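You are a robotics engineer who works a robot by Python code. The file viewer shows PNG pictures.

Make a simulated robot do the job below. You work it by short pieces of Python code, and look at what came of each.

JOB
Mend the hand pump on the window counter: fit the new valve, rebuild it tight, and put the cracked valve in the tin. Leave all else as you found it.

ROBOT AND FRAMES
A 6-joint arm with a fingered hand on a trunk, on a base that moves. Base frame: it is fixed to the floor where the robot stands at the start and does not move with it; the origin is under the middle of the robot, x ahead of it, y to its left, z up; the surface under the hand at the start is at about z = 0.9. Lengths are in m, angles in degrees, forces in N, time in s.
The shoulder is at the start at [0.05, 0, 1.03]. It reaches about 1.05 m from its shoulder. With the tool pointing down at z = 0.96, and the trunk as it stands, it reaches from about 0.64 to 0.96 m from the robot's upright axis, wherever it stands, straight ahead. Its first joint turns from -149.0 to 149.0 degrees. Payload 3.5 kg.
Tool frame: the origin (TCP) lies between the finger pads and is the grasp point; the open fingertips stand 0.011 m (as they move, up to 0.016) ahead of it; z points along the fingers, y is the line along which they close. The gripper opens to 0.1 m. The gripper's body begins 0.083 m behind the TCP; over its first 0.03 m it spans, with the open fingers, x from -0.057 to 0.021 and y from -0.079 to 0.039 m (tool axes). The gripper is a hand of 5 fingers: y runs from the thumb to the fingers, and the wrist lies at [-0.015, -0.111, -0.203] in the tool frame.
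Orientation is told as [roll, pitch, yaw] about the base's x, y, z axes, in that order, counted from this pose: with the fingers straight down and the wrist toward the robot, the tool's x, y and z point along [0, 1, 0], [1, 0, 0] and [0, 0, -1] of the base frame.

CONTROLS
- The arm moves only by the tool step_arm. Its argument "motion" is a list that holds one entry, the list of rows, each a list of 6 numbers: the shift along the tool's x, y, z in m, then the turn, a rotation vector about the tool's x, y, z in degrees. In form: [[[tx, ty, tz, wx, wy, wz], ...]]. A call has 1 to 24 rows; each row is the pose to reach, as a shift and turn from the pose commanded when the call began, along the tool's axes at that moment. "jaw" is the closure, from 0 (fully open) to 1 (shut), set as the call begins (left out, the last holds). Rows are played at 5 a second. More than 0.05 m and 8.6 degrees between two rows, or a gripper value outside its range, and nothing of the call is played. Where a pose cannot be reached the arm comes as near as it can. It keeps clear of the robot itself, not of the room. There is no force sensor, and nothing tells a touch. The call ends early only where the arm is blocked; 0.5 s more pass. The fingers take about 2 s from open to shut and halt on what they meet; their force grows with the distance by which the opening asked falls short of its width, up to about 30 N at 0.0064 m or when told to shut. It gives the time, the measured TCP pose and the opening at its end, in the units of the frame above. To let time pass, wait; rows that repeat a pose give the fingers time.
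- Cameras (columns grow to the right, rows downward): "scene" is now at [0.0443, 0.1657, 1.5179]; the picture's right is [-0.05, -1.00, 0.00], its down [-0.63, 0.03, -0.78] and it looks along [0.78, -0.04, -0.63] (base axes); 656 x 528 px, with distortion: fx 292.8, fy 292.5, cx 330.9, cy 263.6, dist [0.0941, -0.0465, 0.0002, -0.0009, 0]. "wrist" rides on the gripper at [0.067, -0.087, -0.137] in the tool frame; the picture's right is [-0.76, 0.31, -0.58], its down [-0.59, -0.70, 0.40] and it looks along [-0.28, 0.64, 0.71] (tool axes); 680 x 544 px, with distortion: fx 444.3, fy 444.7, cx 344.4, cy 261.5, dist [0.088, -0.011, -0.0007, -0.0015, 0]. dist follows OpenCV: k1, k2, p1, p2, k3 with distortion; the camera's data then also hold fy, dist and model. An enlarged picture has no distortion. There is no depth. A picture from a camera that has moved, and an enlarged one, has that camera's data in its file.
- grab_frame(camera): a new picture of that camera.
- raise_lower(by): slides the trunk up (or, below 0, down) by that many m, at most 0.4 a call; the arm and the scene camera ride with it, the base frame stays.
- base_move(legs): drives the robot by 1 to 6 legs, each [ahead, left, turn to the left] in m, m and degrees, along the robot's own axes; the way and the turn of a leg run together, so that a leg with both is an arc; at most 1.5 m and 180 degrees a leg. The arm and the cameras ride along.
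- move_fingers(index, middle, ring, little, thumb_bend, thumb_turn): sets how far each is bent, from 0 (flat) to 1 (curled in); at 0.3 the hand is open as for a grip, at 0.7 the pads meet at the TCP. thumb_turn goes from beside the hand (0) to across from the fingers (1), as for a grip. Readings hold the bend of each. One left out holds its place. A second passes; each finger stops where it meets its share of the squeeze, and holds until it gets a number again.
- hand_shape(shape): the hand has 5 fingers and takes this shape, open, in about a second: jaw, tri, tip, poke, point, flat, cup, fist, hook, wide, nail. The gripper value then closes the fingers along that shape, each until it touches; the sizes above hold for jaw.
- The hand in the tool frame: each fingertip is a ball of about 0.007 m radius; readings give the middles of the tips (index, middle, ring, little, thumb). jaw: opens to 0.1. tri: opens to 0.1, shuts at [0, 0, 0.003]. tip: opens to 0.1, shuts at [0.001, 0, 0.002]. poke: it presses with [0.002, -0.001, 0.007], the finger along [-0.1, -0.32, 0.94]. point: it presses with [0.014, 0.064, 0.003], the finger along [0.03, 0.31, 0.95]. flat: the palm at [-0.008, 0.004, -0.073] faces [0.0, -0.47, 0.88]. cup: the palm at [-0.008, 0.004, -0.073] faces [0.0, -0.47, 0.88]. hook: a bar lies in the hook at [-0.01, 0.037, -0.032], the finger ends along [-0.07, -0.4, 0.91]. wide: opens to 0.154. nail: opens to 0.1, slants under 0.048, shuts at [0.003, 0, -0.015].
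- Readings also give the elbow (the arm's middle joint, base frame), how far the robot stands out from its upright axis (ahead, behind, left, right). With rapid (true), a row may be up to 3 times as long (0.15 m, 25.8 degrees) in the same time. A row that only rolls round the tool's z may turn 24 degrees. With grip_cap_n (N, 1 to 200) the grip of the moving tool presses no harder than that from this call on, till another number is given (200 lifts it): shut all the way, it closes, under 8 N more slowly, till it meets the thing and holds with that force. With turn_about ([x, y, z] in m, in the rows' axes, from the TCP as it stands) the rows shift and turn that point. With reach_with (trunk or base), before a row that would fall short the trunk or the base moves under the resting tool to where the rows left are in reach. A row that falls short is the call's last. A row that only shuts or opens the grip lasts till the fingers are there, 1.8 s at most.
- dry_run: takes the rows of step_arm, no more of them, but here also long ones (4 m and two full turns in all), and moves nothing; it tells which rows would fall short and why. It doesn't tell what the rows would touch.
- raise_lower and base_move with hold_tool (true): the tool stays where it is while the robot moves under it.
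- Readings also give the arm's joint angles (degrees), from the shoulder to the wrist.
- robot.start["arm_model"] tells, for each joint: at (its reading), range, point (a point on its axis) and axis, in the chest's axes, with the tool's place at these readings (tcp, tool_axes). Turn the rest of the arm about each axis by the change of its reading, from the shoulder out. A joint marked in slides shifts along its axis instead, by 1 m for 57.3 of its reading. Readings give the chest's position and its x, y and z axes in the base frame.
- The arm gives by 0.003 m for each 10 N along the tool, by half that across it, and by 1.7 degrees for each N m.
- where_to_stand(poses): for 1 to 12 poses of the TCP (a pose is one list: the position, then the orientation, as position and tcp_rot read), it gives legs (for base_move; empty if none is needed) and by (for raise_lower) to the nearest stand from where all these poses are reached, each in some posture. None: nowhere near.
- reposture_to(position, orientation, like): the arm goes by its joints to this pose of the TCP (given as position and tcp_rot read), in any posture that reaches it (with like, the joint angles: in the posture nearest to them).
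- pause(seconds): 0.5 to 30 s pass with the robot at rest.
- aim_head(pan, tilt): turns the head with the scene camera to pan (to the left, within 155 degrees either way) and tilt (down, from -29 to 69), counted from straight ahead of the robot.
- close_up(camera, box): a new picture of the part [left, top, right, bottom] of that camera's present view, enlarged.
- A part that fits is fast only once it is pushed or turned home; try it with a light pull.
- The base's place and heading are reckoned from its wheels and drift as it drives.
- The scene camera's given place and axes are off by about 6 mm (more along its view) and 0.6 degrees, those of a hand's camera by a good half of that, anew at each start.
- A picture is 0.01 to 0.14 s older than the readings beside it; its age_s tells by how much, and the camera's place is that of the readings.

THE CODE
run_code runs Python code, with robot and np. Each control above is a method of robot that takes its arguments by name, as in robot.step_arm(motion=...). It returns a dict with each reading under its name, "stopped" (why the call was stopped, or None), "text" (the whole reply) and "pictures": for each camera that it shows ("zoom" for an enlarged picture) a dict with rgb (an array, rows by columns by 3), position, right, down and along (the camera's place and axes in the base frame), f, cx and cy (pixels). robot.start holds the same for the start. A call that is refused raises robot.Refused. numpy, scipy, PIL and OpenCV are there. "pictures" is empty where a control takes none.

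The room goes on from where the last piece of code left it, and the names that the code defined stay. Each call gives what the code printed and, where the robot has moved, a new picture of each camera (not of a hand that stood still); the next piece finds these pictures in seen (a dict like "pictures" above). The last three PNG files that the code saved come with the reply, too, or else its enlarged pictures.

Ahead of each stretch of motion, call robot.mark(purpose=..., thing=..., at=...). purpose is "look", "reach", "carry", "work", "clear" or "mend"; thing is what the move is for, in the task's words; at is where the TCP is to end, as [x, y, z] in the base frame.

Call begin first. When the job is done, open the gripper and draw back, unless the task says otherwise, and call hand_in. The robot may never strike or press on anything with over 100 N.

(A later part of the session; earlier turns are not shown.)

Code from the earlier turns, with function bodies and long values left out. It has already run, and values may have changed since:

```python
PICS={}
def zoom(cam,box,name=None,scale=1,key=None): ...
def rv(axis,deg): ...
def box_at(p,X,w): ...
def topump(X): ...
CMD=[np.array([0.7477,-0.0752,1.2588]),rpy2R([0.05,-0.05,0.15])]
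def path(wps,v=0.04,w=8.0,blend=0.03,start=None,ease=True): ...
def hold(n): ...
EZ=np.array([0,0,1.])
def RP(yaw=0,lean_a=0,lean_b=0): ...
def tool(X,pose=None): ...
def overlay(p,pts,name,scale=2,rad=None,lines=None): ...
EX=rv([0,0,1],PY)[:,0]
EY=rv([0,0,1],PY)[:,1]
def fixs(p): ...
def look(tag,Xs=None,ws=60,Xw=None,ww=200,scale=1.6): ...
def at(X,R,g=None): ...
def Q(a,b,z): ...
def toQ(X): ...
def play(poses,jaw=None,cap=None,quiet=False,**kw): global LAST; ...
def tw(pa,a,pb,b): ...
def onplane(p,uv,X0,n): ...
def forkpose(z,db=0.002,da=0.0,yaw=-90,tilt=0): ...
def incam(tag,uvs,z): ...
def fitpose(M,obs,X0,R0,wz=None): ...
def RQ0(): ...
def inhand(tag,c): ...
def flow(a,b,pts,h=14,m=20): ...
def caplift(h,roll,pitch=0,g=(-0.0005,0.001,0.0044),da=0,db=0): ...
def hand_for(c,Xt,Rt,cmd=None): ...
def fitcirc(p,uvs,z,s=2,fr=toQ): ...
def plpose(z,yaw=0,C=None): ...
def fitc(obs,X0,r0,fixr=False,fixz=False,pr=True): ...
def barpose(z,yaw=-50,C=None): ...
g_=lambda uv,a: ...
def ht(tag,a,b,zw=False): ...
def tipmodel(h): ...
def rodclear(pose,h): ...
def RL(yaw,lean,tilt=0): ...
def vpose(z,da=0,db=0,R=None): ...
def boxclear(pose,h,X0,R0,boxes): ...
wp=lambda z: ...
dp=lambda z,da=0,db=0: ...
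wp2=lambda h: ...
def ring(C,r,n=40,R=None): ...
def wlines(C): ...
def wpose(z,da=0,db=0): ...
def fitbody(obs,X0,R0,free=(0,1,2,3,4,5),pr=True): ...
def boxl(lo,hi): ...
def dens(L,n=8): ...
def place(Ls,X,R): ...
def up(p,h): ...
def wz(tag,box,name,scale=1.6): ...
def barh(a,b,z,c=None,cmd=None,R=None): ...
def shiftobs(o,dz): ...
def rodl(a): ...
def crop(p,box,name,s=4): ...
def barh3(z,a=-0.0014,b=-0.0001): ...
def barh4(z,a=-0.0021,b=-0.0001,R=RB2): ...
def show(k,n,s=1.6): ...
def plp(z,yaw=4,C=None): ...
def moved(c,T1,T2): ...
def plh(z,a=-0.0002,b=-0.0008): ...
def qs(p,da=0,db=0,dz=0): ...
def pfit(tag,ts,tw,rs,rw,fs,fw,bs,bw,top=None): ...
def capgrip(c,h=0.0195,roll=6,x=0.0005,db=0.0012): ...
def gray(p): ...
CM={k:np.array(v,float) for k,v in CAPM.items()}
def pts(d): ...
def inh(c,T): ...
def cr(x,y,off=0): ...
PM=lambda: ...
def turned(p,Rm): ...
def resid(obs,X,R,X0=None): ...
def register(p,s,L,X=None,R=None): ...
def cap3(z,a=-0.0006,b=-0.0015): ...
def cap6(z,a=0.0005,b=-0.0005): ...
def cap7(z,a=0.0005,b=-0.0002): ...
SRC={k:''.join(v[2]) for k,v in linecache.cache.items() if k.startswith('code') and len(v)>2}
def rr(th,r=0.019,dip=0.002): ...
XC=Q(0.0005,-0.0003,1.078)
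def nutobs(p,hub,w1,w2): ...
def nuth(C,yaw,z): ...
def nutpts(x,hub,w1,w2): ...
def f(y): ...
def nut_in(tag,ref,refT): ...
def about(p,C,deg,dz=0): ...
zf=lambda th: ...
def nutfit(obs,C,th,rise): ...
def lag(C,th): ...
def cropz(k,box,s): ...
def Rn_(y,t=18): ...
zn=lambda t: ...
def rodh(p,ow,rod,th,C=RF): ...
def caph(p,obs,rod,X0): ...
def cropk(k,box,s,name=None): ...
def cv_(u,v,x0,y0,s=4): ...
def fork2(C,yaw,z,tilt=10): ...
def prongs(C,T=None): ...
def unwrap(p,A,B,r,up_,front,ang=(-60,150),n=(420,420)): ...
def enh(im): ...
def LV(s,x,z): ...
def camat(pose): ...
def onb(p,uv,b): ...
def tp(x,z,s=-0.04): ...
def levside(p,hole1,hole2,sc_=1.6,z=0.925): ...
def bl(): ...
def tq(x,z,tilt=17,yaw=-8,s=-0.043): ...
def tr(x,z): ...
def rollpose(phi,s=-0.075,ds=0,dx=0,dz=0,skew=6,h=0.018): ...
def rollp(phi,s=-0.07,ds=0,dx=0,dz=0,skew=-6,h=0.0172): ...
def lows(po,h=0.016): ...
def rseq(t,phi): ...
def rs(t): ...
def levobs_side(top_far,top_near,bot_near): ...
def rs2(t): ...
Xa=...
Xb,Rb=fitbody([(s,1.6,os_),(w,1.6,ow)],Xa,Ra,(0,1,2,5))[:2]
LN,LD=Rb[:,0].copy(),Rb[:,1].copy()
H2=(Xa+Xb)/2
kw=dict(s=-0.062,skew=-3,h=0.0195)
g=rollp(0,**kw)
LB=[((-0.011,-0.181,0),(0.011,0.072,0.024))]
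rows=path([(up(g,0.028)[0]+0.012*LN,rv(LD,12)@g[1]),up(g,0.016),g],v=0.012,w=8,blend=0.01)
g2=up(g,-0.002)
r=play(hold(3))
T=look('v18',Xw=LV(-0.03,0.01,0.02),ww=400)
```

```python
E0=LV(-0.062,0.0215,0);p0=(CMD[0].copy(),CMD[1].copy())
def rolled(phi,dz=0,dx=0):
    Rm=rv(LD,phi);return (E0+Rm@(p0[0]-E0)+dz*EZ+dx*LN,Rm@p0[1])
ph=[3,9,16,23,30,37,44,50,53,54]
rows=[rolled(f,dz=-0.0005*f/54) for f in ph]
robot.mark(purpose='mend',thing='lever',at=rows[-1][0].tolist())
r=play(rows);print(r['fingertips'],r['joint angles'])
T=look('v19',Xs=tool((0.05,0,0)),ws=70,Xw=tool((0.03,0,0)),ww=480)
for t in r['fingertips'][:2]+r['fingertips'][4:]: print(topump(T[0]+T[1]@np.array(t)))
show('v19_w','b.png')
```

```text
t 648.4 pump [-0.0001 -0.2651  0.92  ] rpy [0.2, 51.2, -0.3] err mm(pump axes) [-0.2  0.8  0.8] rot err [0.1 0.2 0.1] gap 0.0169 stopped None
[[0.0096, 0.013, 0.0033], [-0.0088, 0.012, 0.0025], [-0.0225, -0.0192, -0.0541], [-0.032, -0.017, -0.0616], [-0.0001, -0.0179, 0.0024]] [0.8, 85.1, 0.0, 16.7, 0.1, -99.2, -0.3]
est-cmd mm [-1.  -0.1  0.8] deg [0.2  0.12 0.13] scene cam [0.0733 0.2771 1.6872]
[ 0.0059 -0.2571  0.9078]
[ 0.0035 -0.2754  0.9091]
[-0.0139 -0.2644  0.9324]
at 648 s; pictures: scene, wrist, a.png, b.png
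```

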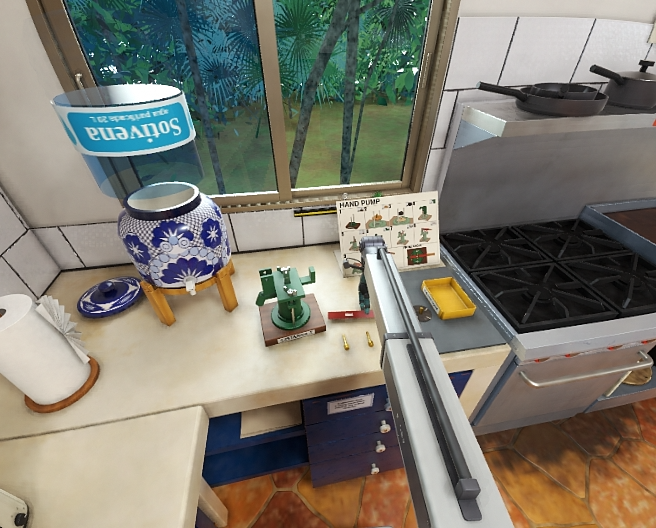

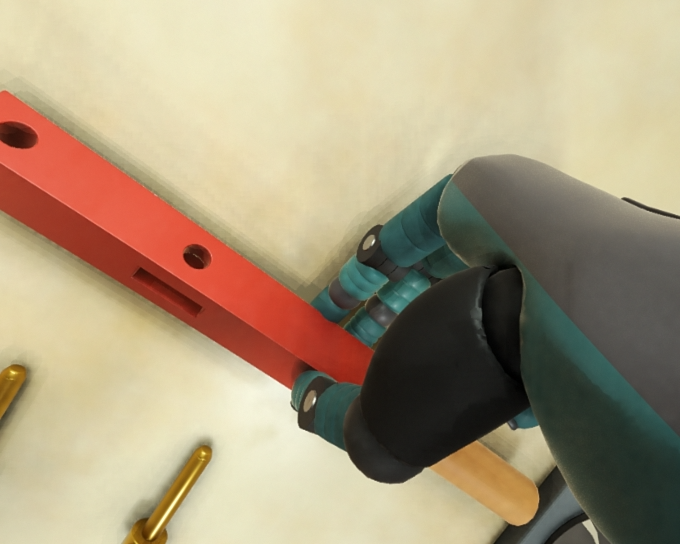

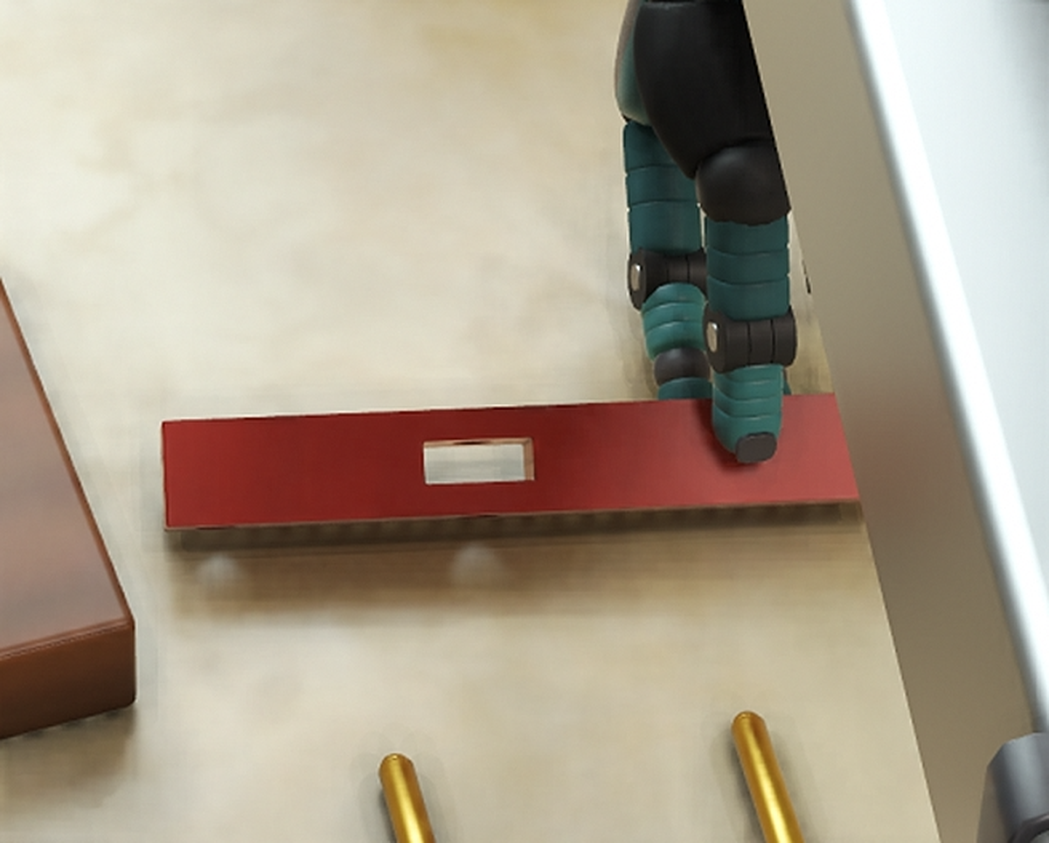

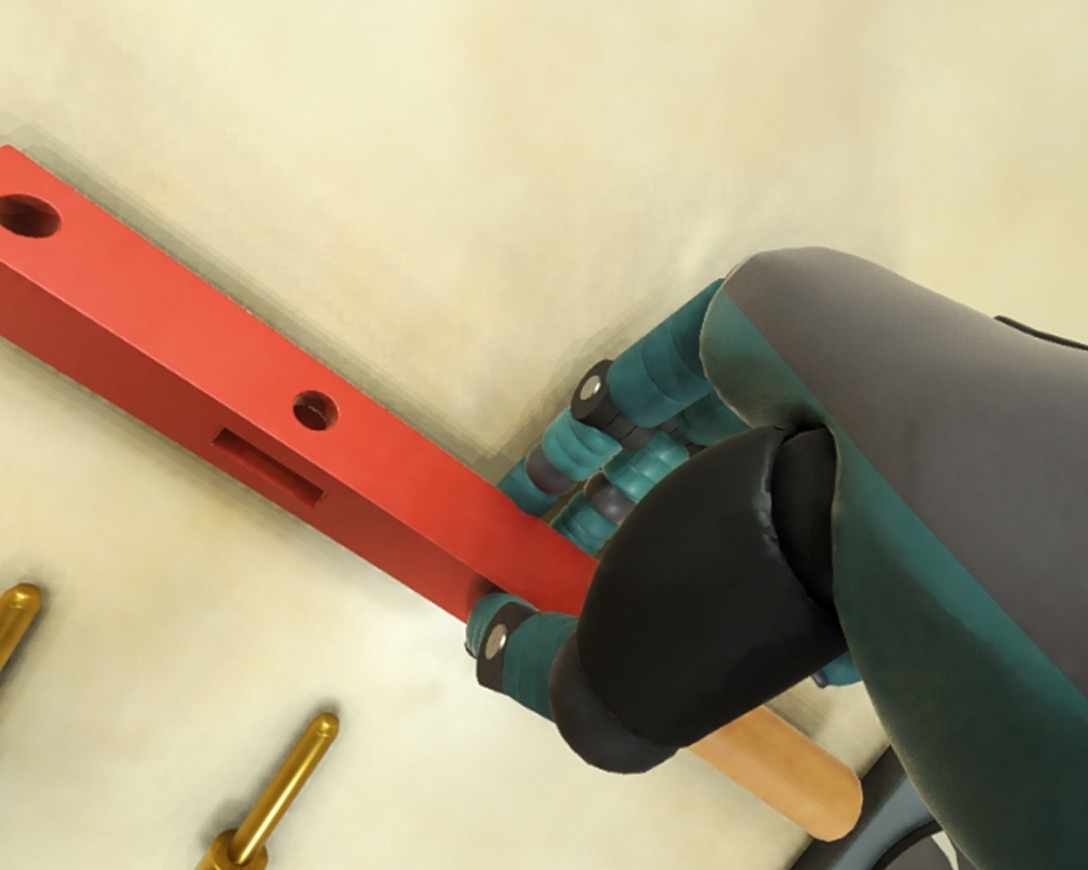

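```python
p0=(CMD[0].copy(),CMD[1].copy())
seq=[(0.002,0),(0.005,0.0005),(0.008,0.0013),(0.011,0.0022),(0.0145,0.003),(0.018,0.0033),(0.020,0.0035)]
rows=[(p0[0]+x*LN+z*EZ,p0[1]) for x,z in seq]
robot.mark(purpose='mend',thing='lever',at=rows[-1][0].tolist())
r=play(rows,jaw=0.77);print(r['fingertips'])
T=look('v20',Xs=tool((0.05,0,0)),ws=70)
show('v20_w','b.png')
```

```text
t 650.3 pump [ 0.0208 -0.2682  0.924 ] rpy [0.1, 50.9, -0.4] err mm(pump axes) [0.8 0.3 1.3] rot err [ 0.1 -0.1  0.1] gap 0.0229 stopped None
[[0.0095, 0.0171, 0.0038], [-0.0083, 0.0179, 0.0042], [-0.024, -0.016, -0.0409], [-0.0328, -0.0154, -0.0502], [-0.001, -0.0197, 0.0028]]
est-cmd mm [-0.6 -0.3  1.1] deg [ 0.11 -0.08  0.13] scene cam [0.0736 0.2767 1.6873]
at 650 s; pictures: scene, wrist, a.png, b.png
```

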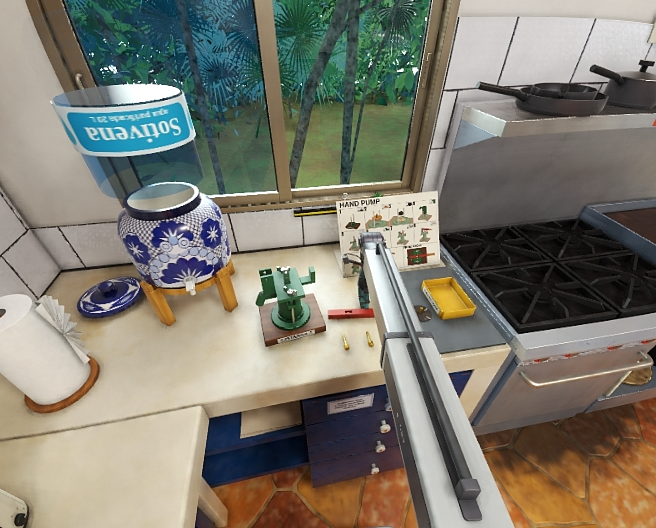

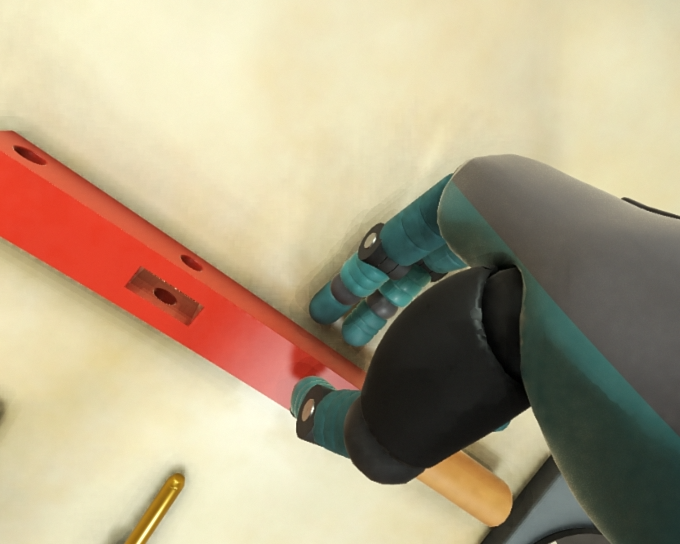

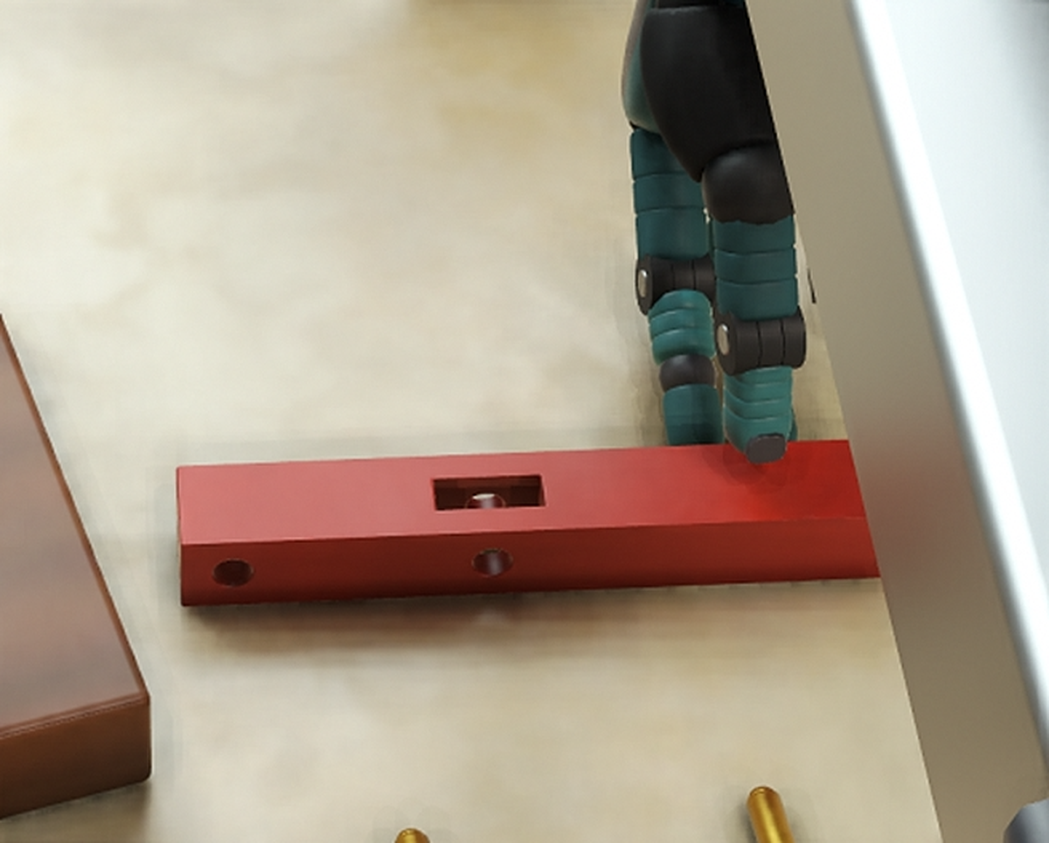

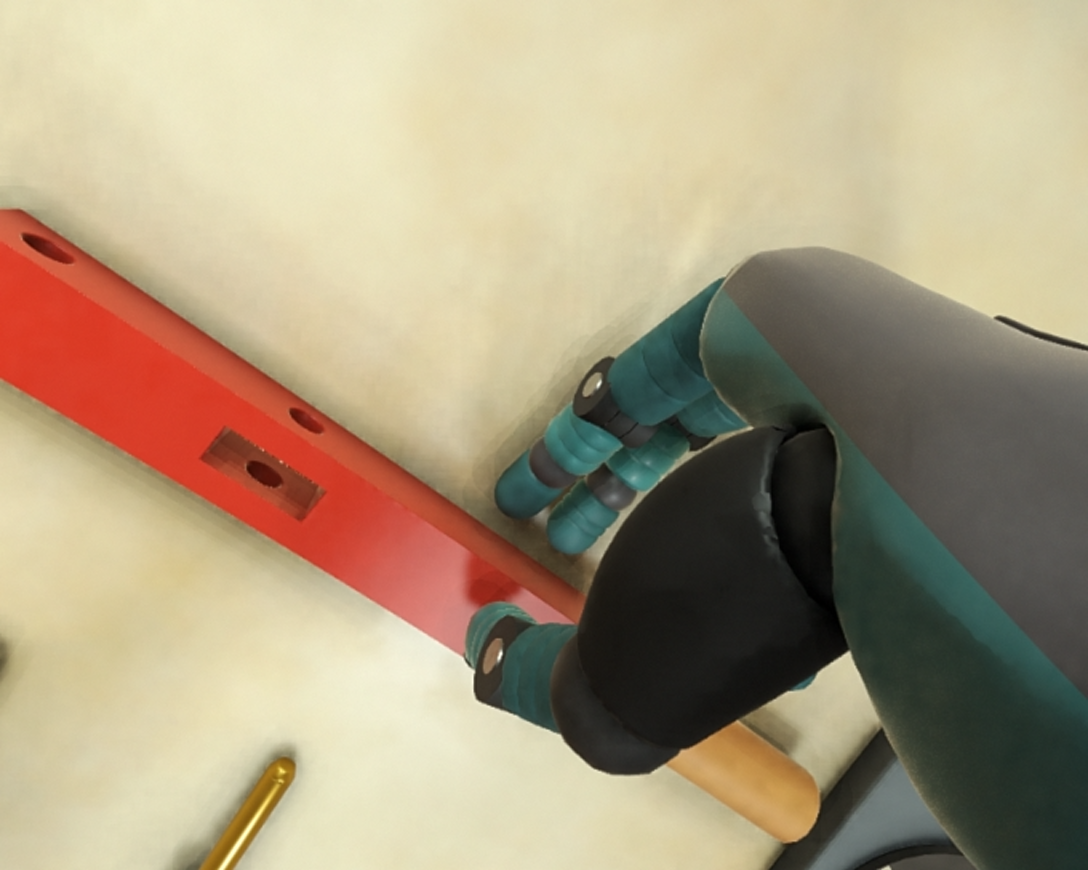

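```python
s=PICS['v20_sz'];w=PICS['v20_w']
def levU(far,near,bot_near=None,bot_far=None):
    o=[('l',(0.012,0.072,0.022),(0.012,-0.1,0.022),far),('l',(-0.012,0.072,0.022),(-0.012,-0.1,0.022),near)]
    if bot_near: o.append(('l',(-0.012,0.072,0),(-0.012,-0.1,0),bot_near))
    if bot_far: o.append(('l',(0.012,0.072,0),(0.012,-0.1,0),bot_far))
    return o
os_=[('p',(0.012,0.072,0.022),(177,467)),('p',(-0.012,0.072,0.022),(181,545)),('p',(-0.012,0.072,0),(183,606)),('p',(-0.012,0.06,0.011),(233,572)),('p',(-0.012,0,0.011),(493,562))]+levU([(845,440)],[(860,517)],[(875,577)])
ow=[('p',(0.012,0.06,0.011),(48,247)),('p',(0.012,0,0.011),(306,420)),('p',(0.00475,0.0125,0.022),(227,427)),('p',(-0.00475,0.0125,0.022),(200,459)),('p',(0.00475,-0.0125,0.022),(327,490)),('p',(-0.00475,-0.0125,0.022),(303,521))]+levU([(0,240),(570,618)],[(0,378),(462,654)],None,[(20,209),(583,595)])
Xa,Ra=fitbody([(s,1.6,os_)],H2+0.023*LN,Rb,(0,1,2,5))[:2]
Xw,Rw=fitbody([(w,1.6,ow)],H2+0.023*LN,Rb,(0,1,2,5))[:2]
XL,RLv=fitbody([(s,1.6,os_),(w,1.6,ow)],Xa,Ra,(0,1,2,5))[:2]
for k,v in SRC.items():
    if 'glc' in v or 'r2_top' in v: print('----',k);print(v[:1500])
```

```text
Q [-0.0368 -0.1946  0.8954] P [ 0.0126 -0.2056  0.8954] rot about a,b,z (Q) [  0.     0.   -15.33] res mm max/rms 0.33 0.21
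Q [-0.0413 -0.1938  0.8989] P [ 0.0081 -0.2054  0.8989] rot about a,b,z (Q) [  0.     0.   -15.11] res mm max/rms 0.91 0.37
Q [-0.0408 -0.1938  0.8999] P [ 0.0086 -0.2053  0.8999] rot about a,b,z (Q) [  0.     0.   -15.22] res mm max/rms 1.15 0.44
---- code31

lay2=P(-0.125,-0.245,0.9098)
play(path([at(P(-0.08,0.0004,1.1242),Rpin)],v=0.009,ease=False),quiet=True)
robot.mark(purpose='carry',thing='link pin',at=[float(x) for x in lay2])
wp=[at(P(-0.125,0.0,1.1245),Rpin),at(P(-0.125,-0.19,1.06),Rlay),at(lay2+0.03*EZ,Rlay),at(lay2,Rlay)]
play(path(wp,v=0.035,blend=[0.02,0.05,0.01]))
print(LAST['fingertips'],LAST['bend'])
robot.mark(purpose='clear',thing='link pin',at=[float(x) for x in lay2+0.04*EZ])
play(hold(2),jaw=0.72)
T=look('l2b',lay2+0.02*EX,50,lay2,260)
s=PICS['l2b_s']
PICS['r2_top']=fixs(zoom('scene',box_at(s,P(-0.0,-0.04,1.115),100),'c.png',2))

---- code32

q=PICS['r2_top']
for n,uv,z in [('end',(1263,418),1.125),('hole2',(480,552),1.124),('hole1',(205,612),1.124),('levTFR',(922,459),1.136),('levTBR',(906,393),1.136),('levTBL',(143,490),1.136),('slotBL',(413,475),1.136),('slotBR',(527,461),1.136),('slotFL',(415,503),1.136),('slotFR',(529,489),1.136)]: print(n,oz(q,uv,z))
play(path([at(lay2+0.05*EZ,Rlay)],v=0.03),quiet=True)
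Rlev=RP(0.7,0)
gl=P(-0.0012,-0.040,1.131)
robot.mark(purpose='reach',thing='lever',at=[float(x) for x in gl])
LAST=robot.hand_shape(shape='tri');print(LAST['fingertips'],LAST['bend'])
wp=[(P(-0.09,-0.23,1.15),RP(45,8)),(gl+0.065*EZ,Rlev),(gl+0.03*EZ,Rlev)]
chk(wp)
play(path(wp,v=0.04,blend=[0.06,0.02]),jaw=0.52)
print(LAST['fingertips'],LAST['bend'])
T=look('gl',gl+0.03*EY,80,gl+0.03*EY-0.01*EZ,420)

---- code34

gl=P(-0.0006,-0.040,1.131)
play(path([(gl,Rlev)],v=0.015),quiet=True)
play(hold(11),jaw=1.0,cap=20)
print(LAST['fingertips'],LAST['bend'])
T=look('glc',gl+0.03*EY,80,gl+0.03*EY-0.0*EZ,420)
at 650 s; pictures: none, as the robot has not moved
```

```python
for k in ['code35','code36','code37','code38','code39']:
    print('----',k);print(SRC.get(k,'')[:1100])
s=PICS['v20_s']
q=zoom('scene',box_at(s,Q(0,0,1.105),62),'a.png',1.6);PICS['fork_sz']=dict(fixs(q),raw=q)
print(CM if len(str(CM))<1500 else type(CM)); print(XC,toQ(XC))
```

```text
---- code35

layL=P(0.13,-0.24,0.901+0.017)
robot.mark(purpose='carry',thing='lever',at=[float(x) for x in layL])
play(path([(gl+0.04*EZ,Rlev)],v=0.009))
print(LAST['fingertips'],LAST['bend'])
T=look('glu',gl+0.04*EY+0.01*EZ,80,gl+0.05*EY+0.02*EZ,460)

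---- code36

for n,a,b in [('TBL',(160,274),(184,25)),('TFL',(163,344),(47,141)),('BFL',(166,425),(6,218)),('slotBR',(569,283),(665,463)),('slotBL',(448,286),(535,360)),('h1',(223,382),(120,246)),('h2',(514,372),(515,523)),('rodhole',(531,496),(448,550)),('chkhole',(256,580),(57,423))]: print(n,tri2('glu',a,b))
T=look('glu2',gl+0.04*EY+0.01*EZ,80,gl+0.05*EY+0.02*EZ,460)
print(np.abs(PICS['glu2_wz']['rgb'].astype(float)-PICS['glu_wz']['rgb']).mean())

---- code37

RlevT=rv(EZ,-2)@rv(EX,-7.5)@Rlev
wp=[(P(0.06,-0.17,1.175),RlevT),(P(0.13,-0.245,1.10),RlevT),(layL+0.012*EZ,RlevT)]
chk(wp)
play(path(wp,v=0.035,blend=[0.04,0.04]),cap=30)
print(LAST['fingertips'],LAST['bend'])
T=look('ll',layL+0.04*EY,80,layL+0.05*EY+0.0*EZ,460)

---- code38

for n,a,b in [('hole',(362,262),(578,46)),('slotTL',(325,306),(474,32)),('slotBR',(403,327),(551,170))]: print(n,tri2('ll',a,b))
w=PICS['ll_w']
for uv in [(80,0),(330,288)]: print('bottom edge',topump(onz(w,*uv,0.901)))
for uv in [(137,0),(362,250)]: print('top near edge',topump(onz(w,*uv,0.925)))
q=fixw(zoom('wrist',[160,60,300,172],'a.png',1.5),w['T'])
s=PICS['ll_s']
q=fixs(zoom('scene',box_at(s,[1.02,-0.02,0.98],150),'b.png',1.6))
ref=fixs(PICS['p1_sheet'])
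for n in ('faTL','faBL','grid','matc','valve'): print(n,shift(ref,q,BX[n]))
PICS['r3_top']=fixs(zoom('scene',box_at(s,P(-0.0,0.0,1.10),70),'c.png',2))

---- code39

q=PICS['r3_top']
for n,uv,z in [('rodN',(690,777),1.0965),('rodF',(645,336),1.0965),('capFTL',(445,963),1.078),('capFTR',(963,889),1.078),('capBTL',(411,405),1.078),('capBTR',(875,345),1.078),('plFL',(582,402),1.133),('plFR',(696,388),1.133),('plBL',(581,370),1.133),('restFL',(1115,471),1.114),('restBR',(1172,352),1.114)]: print(n,oz(q,uv,z))
NN=P(-0.0522,-0.0012,0);NF=P(0.0518,-0.0005,0)
TIP=np.array([0.014,0.064,0.003])-0.007*np.array([0.03,0.31,0.95])
Rpt=lambda yaw: RP(yaw)@rv([1,0,0],18)
print(Rpt(35)@np.array([0.03,0.31,0.95]))
robot.mark(purpose='reach',thing='near wing nut',at=[float(x) for x in at(NN+1.098*EZ,Rpt(35),TIP)[0]])
play(path([(P(0.07,-0.23,1.02),RP(8))],v=0.04),quiet=True)
LAST=robot.hand_shape(shape='point');print(LAST['fingertips'],LAST['bend'])
TIP=np.array(LAST['fingertips'][0])
wp=[at(P(0.0,-0.16,1.17),Rpt(25),TIP),at(P(-0.066,-0.014,1.17),Rpt(35),TIP),at(P(-0.066,-0.014,1.125),Rpt(35),TIP)]
chk(wp)
play(path(wp,v=0.04,blend=[0.05,0.03]))
print(LAST['fingertips'],LAST['bend'])
T=look('n1',NN+1.12*EZ,70,NN+1.11*EZ,260)

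{'FR': array([ 0.0656, -0.0396, -0.0003]), 'FL': array([ 0.0656,  0.0396, -0.0003]), 'FLb': array([ 0.0656,  0.0396, -0.0117]), 'NR': array([-0.0656, -0.0396, -0.0003]), 'NRb': array([-0.0656, -0.0396, -0.0117]), 'NL': array([-0.0656,  0.0396, -0.0003]), 'NLb': array([-0.0656,  0.0396, -0.0117]), 'kIF': array([0.0191, 0.0403, 0.0577]), 'kOF': array([0.0191, 0.0756, 0.0577]), 'kOFb': array([ 0.0191,  0.0756, -0.0117]), 'kIFb': array([ 0.0191,  0.0403, -0.0117]), 'pFO': array([ 0.0136, -0.0845,  0.0357]), 'pNO': array([-0.0136, -0.0845,  0.0357]), 'pNI': array([-0.0136, -0.0735,  0.0357]), 'pFI': array([ 0.0136, -0.0735,  0.0357]), 'HF': array([0.052, 0.   , 0.   ]), 'HN': array([-0.052,  0.   ,  0.   ]), 'kON': array([-0.0191,  0.0756,  0.0577]), 'kIN': array([-0.0191,  0.0403,  0.0577]), 'sFL': array([0.005 , 0.0103, 0.    ]), 'sFR': array([ 0.005 , -0.0103,  0.    ]), 'sNL': array([-0.005 ,  0.0103,  0.    ]), 'sNR': array([-0.005 , -0.0103,  0.    ])}
[0.7521 0.3763 1.078 ] [ 0.0005 -0.0003  1.078 ]
at 650 s; pictures: a.png
```

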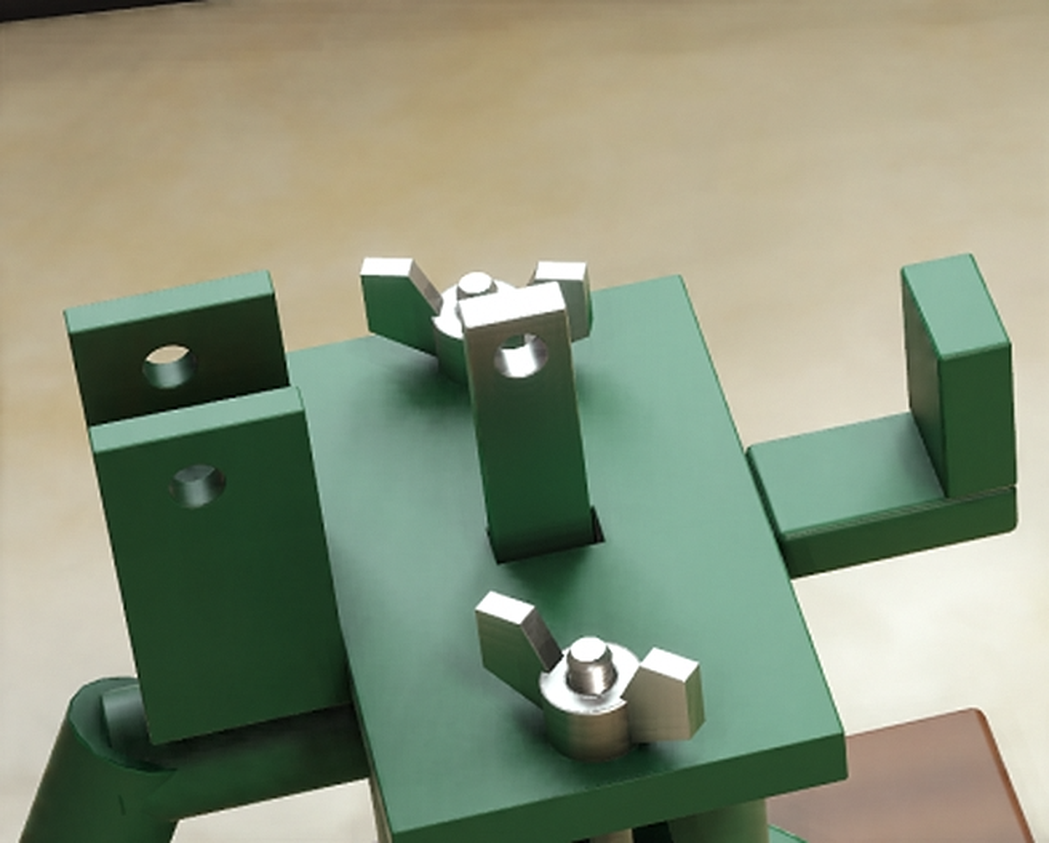

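```python
XL=(XL+Xw)/2;XL[2]=0.8992
LN,LD=RLv[:,0].copy(),RLv[:,1].copy();LA=np.degrees(np.arctan2(LD@EX,LD@EY));print(LA)
def LU(s,x,z): return XL+s*LD+x*LN+z*EZ
Rg=RP(-LA)@rv([1,0,0],-2.5)
g=at(LU(-0.044,0,0.0095),Rg,(0,-0.001,0.004))
LB=[((-0.012,-0.181,0),(0.012,0.072,0.022))]
rows=path([(CMD[0]+0.014*EZ+0.003*LN,rv(LD,-4)@CMD[1]),(up(g,0.04)[0]+0.006*LN,rv(LD,8)@g[1]),up(g,0.024),g],v=0.012,w=8,blend=0.008)
for p_ in rows: print(topump(p_[0]).round(3),boxclear(p_,0.028,XL,RLv,LB),lows(p_,0.028)[:18])
robot.mark(purpose='reach',thing='lever',at=g[0].tolist())
r=play(rows,jaw=0.58)
T=look('v21',Xs=LU(-0.03,0.0,0.02),ws=60,Xw=LU(-0.02,0.0,0.02),ww=440)
for t in r['fingertips'][:2]+r['fingertips'][4:]: print((RLv.T@(T[0]+T[1]@np.array(t)-XL)).round(4))
LEVL=lambda f:[np.array([f(0.072,x,z),f(-0.0995,x,z)]) for x,z in ((-0.012,0),(-0.012,0.022),(0.012,0.022))]+[np.array([f(s_,x,0.022) for s_,x in ((0.0125,0.00475),(0.0125,-0.00475),(-0.0125,-0.00475),(-0.0125,0.00475),(0.0125,0.00475))])]
overlay(PICS['v21_wz'],[],'b.png',1.6,lines=LEVL(LU))
```

```text
7.267933375556403
[ 0.021 -0.269  0.929] (0.0175, 'idx') table -0.0007 idx 
[ 0.021 -0.267  0.938] (0.0198, 'idx') table 0.0101 idx c
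[ 0.019 -0.263  0.942] (0.0199, 'idx') table 0.0166 idx c
[ 0.016 -0.26   0.945] (0.0204, 'idx') table 0.0226 idx c
[ 0.014 -0.256  0.948] (0.0218, 'idx') table 0.0289 idx c
[ 0.011 -0.253  0.95 ] (0.0238, 'idx') table 0.0347 idx c
[ 0.008 -0.25   0.948] (0.0194, 'th') table 0.0362 idx c
[ 0.004 -0.249  0.937] (0.0105, 'th') table 0.0257 th ca
[ 0.004 -0.249  0.925] (0.007, 'th') table 0.0136 th ca
[ 0.004 -0.249  0.917] (0.007, 'th') table 0.0054 th ca
[ 0.004 -0.249  0.913] (0.007, 'th') table 0.0013 th ca
t 653.6 pump [ 0.0019 -0.2471  0.9129] rpy [-0.2, -2.2, -0.4] err mm(pump axes) [-1.7  2.1  0.2] rot err [-0.2  0.3 -0. ] gap 0.0419 stopped None
est-cmd mm [-1.8  1.3  0. ] deg [-0.11  0.33 -0.03] scene cam [0.0728 0.2768 1.6873]
[ 0.0266 -0.0351  0.0105]
[ 0.0264 -0.0519  0.0112]
[-0.0299 -0.0427  0.0093]
at 654 s; pictures: scene, wrist, a.png, b.png
```

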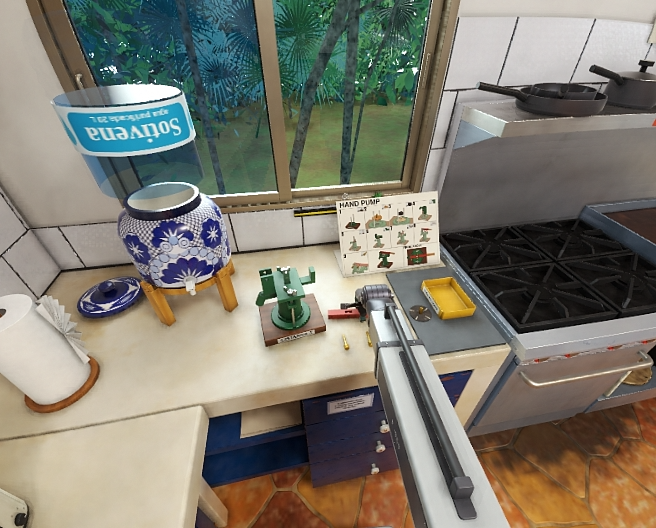

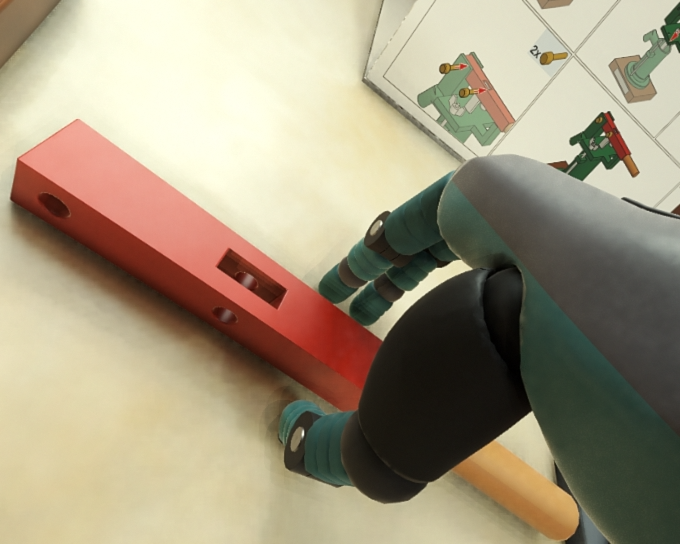

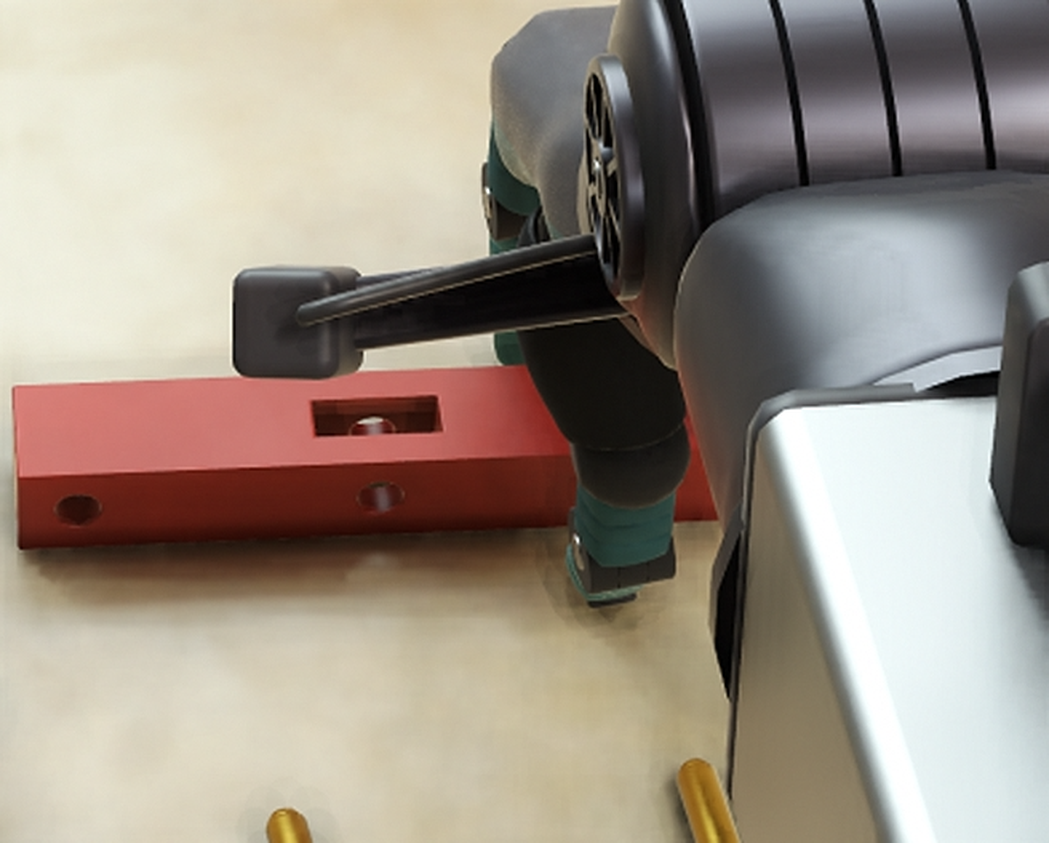

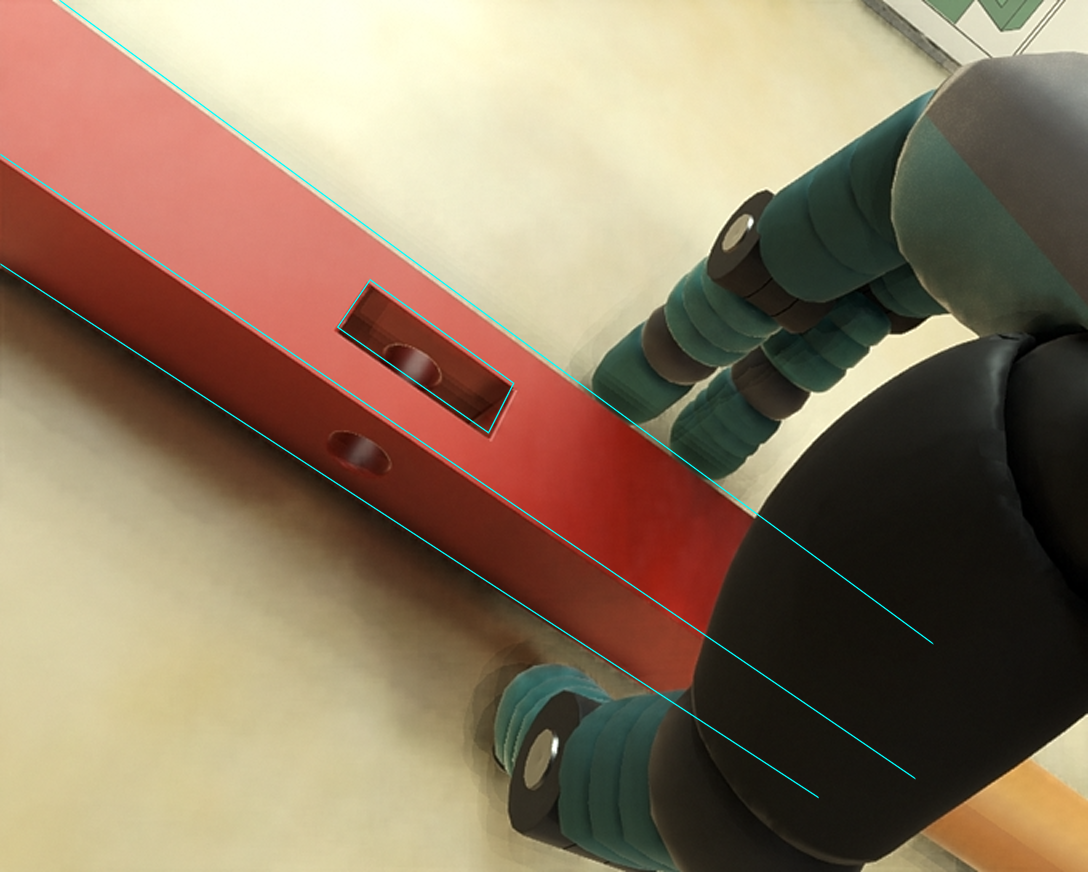

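```python
g2=(CMD[0]-0.0014*LD+0.0008*LN,CMD[1])
r=play([g2]*10,jaw=1.0,cap=24);print(r['bend'],r['fingertips'])
T=look('v22',Xw=LU(-0.02,0.0,0.02),ww=440)
for t in r['fingertips'][:2]+r['fingertips'][4:]: print((RLv.T@(T[0]+T[1]@np.array(t)-XL)).round(4))
overlay(PICS['v22_wz'],[],'b.png',1.6,lines=LEVL(LU))
```

```text
t 656.0 pump [ 0.0039 -0.2484  0.9131] rpy [-0.2, -2.1, -0.5] err mm(pump axes) [-0.3  2.2  0.4] rot err [-0.2  0.4 -0.1] gap 0.0136 stopped None
[0.63, 0.64, 0.99, 1.0, 0.62, 1.0] [[0.0091, 0.0148, 0.0037], [-0.0081, 0.0151, 0.0029], [-0.0228, -0.019, -0.0513], [-0.0311, -0.0169, -0.0608], [0.0, -0.0179, 0.0028]]
est-cmd mm [-0.7  1.4  0.9] deg [-0.16  0.35 -0.11] scene cam [0.0731 0.2768 1.6873]
[ 0.0157 -0.0351  0.0113]
[ 0.016  -0.0523  0.0122]
[-0.017  -0.0441  0.011 ]
at 656 s; pictures: scene, wrist, b.png
```

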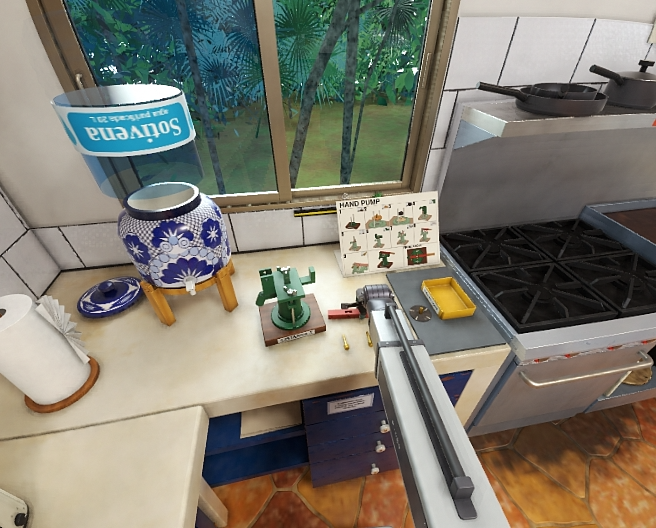

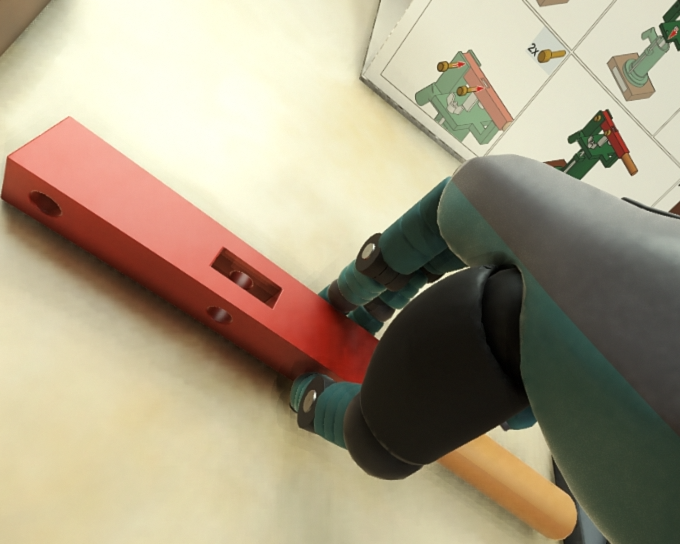

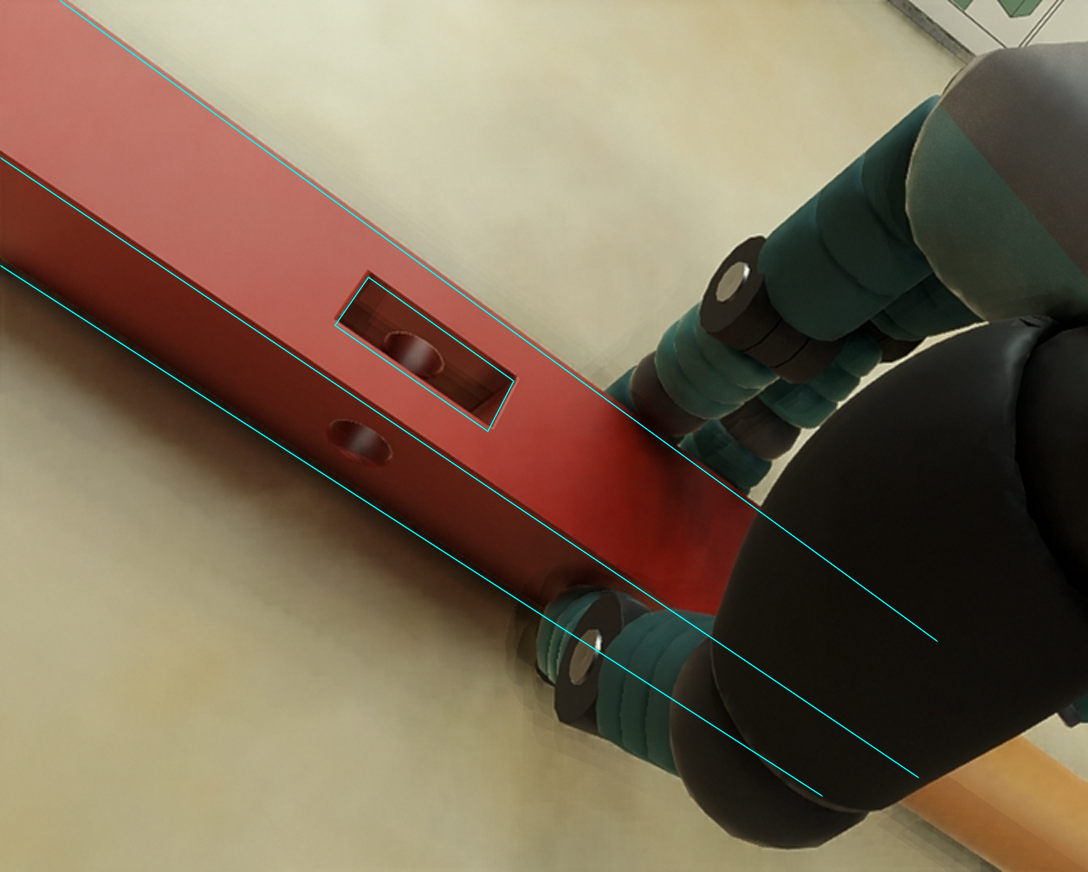

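```python
robot.mark(purpose='carry',thing='lever',at=Q(0,-0.044,1.128).tolist())
r=play([up(CMD,h) for h in (0.002,0.006,0.012,0.018,0.021)]);print(r['bend'],r['fingertips'])
T=look('v23',Xs=tool((0.03,0,0)),ws=70)
show('v23_w','b.png')
```

```text
t 657.3 pump [ 0.0031 -0.2493  0.9322] rpy [-0.1, -2.2, -0.4] err mm(pump axes) [-1.1  1.3 -1.5] rot err [-0.1  0.3 -0. ] gap 0.0126 stopped None
[0.65, 0.64, 1.0, 1.0, 0.64, 1.0] [[0.0095, 0.0125, 0.0042], [-0.0073, 0.0147, 0.0043], [-0.0233, -0.0202, -0.0535], [-0.0312, -0.0174, -0.0634], [-0.001, -0.0191, 0.0025]]
est-cmd mm [-0.7  1.3 -0.2] deg [-0.05  0.26 -0.04] scene cam [0.0738 0.2769 1.6872]
at 657 s; pictures: scene, wrist, a.png, b.png
```

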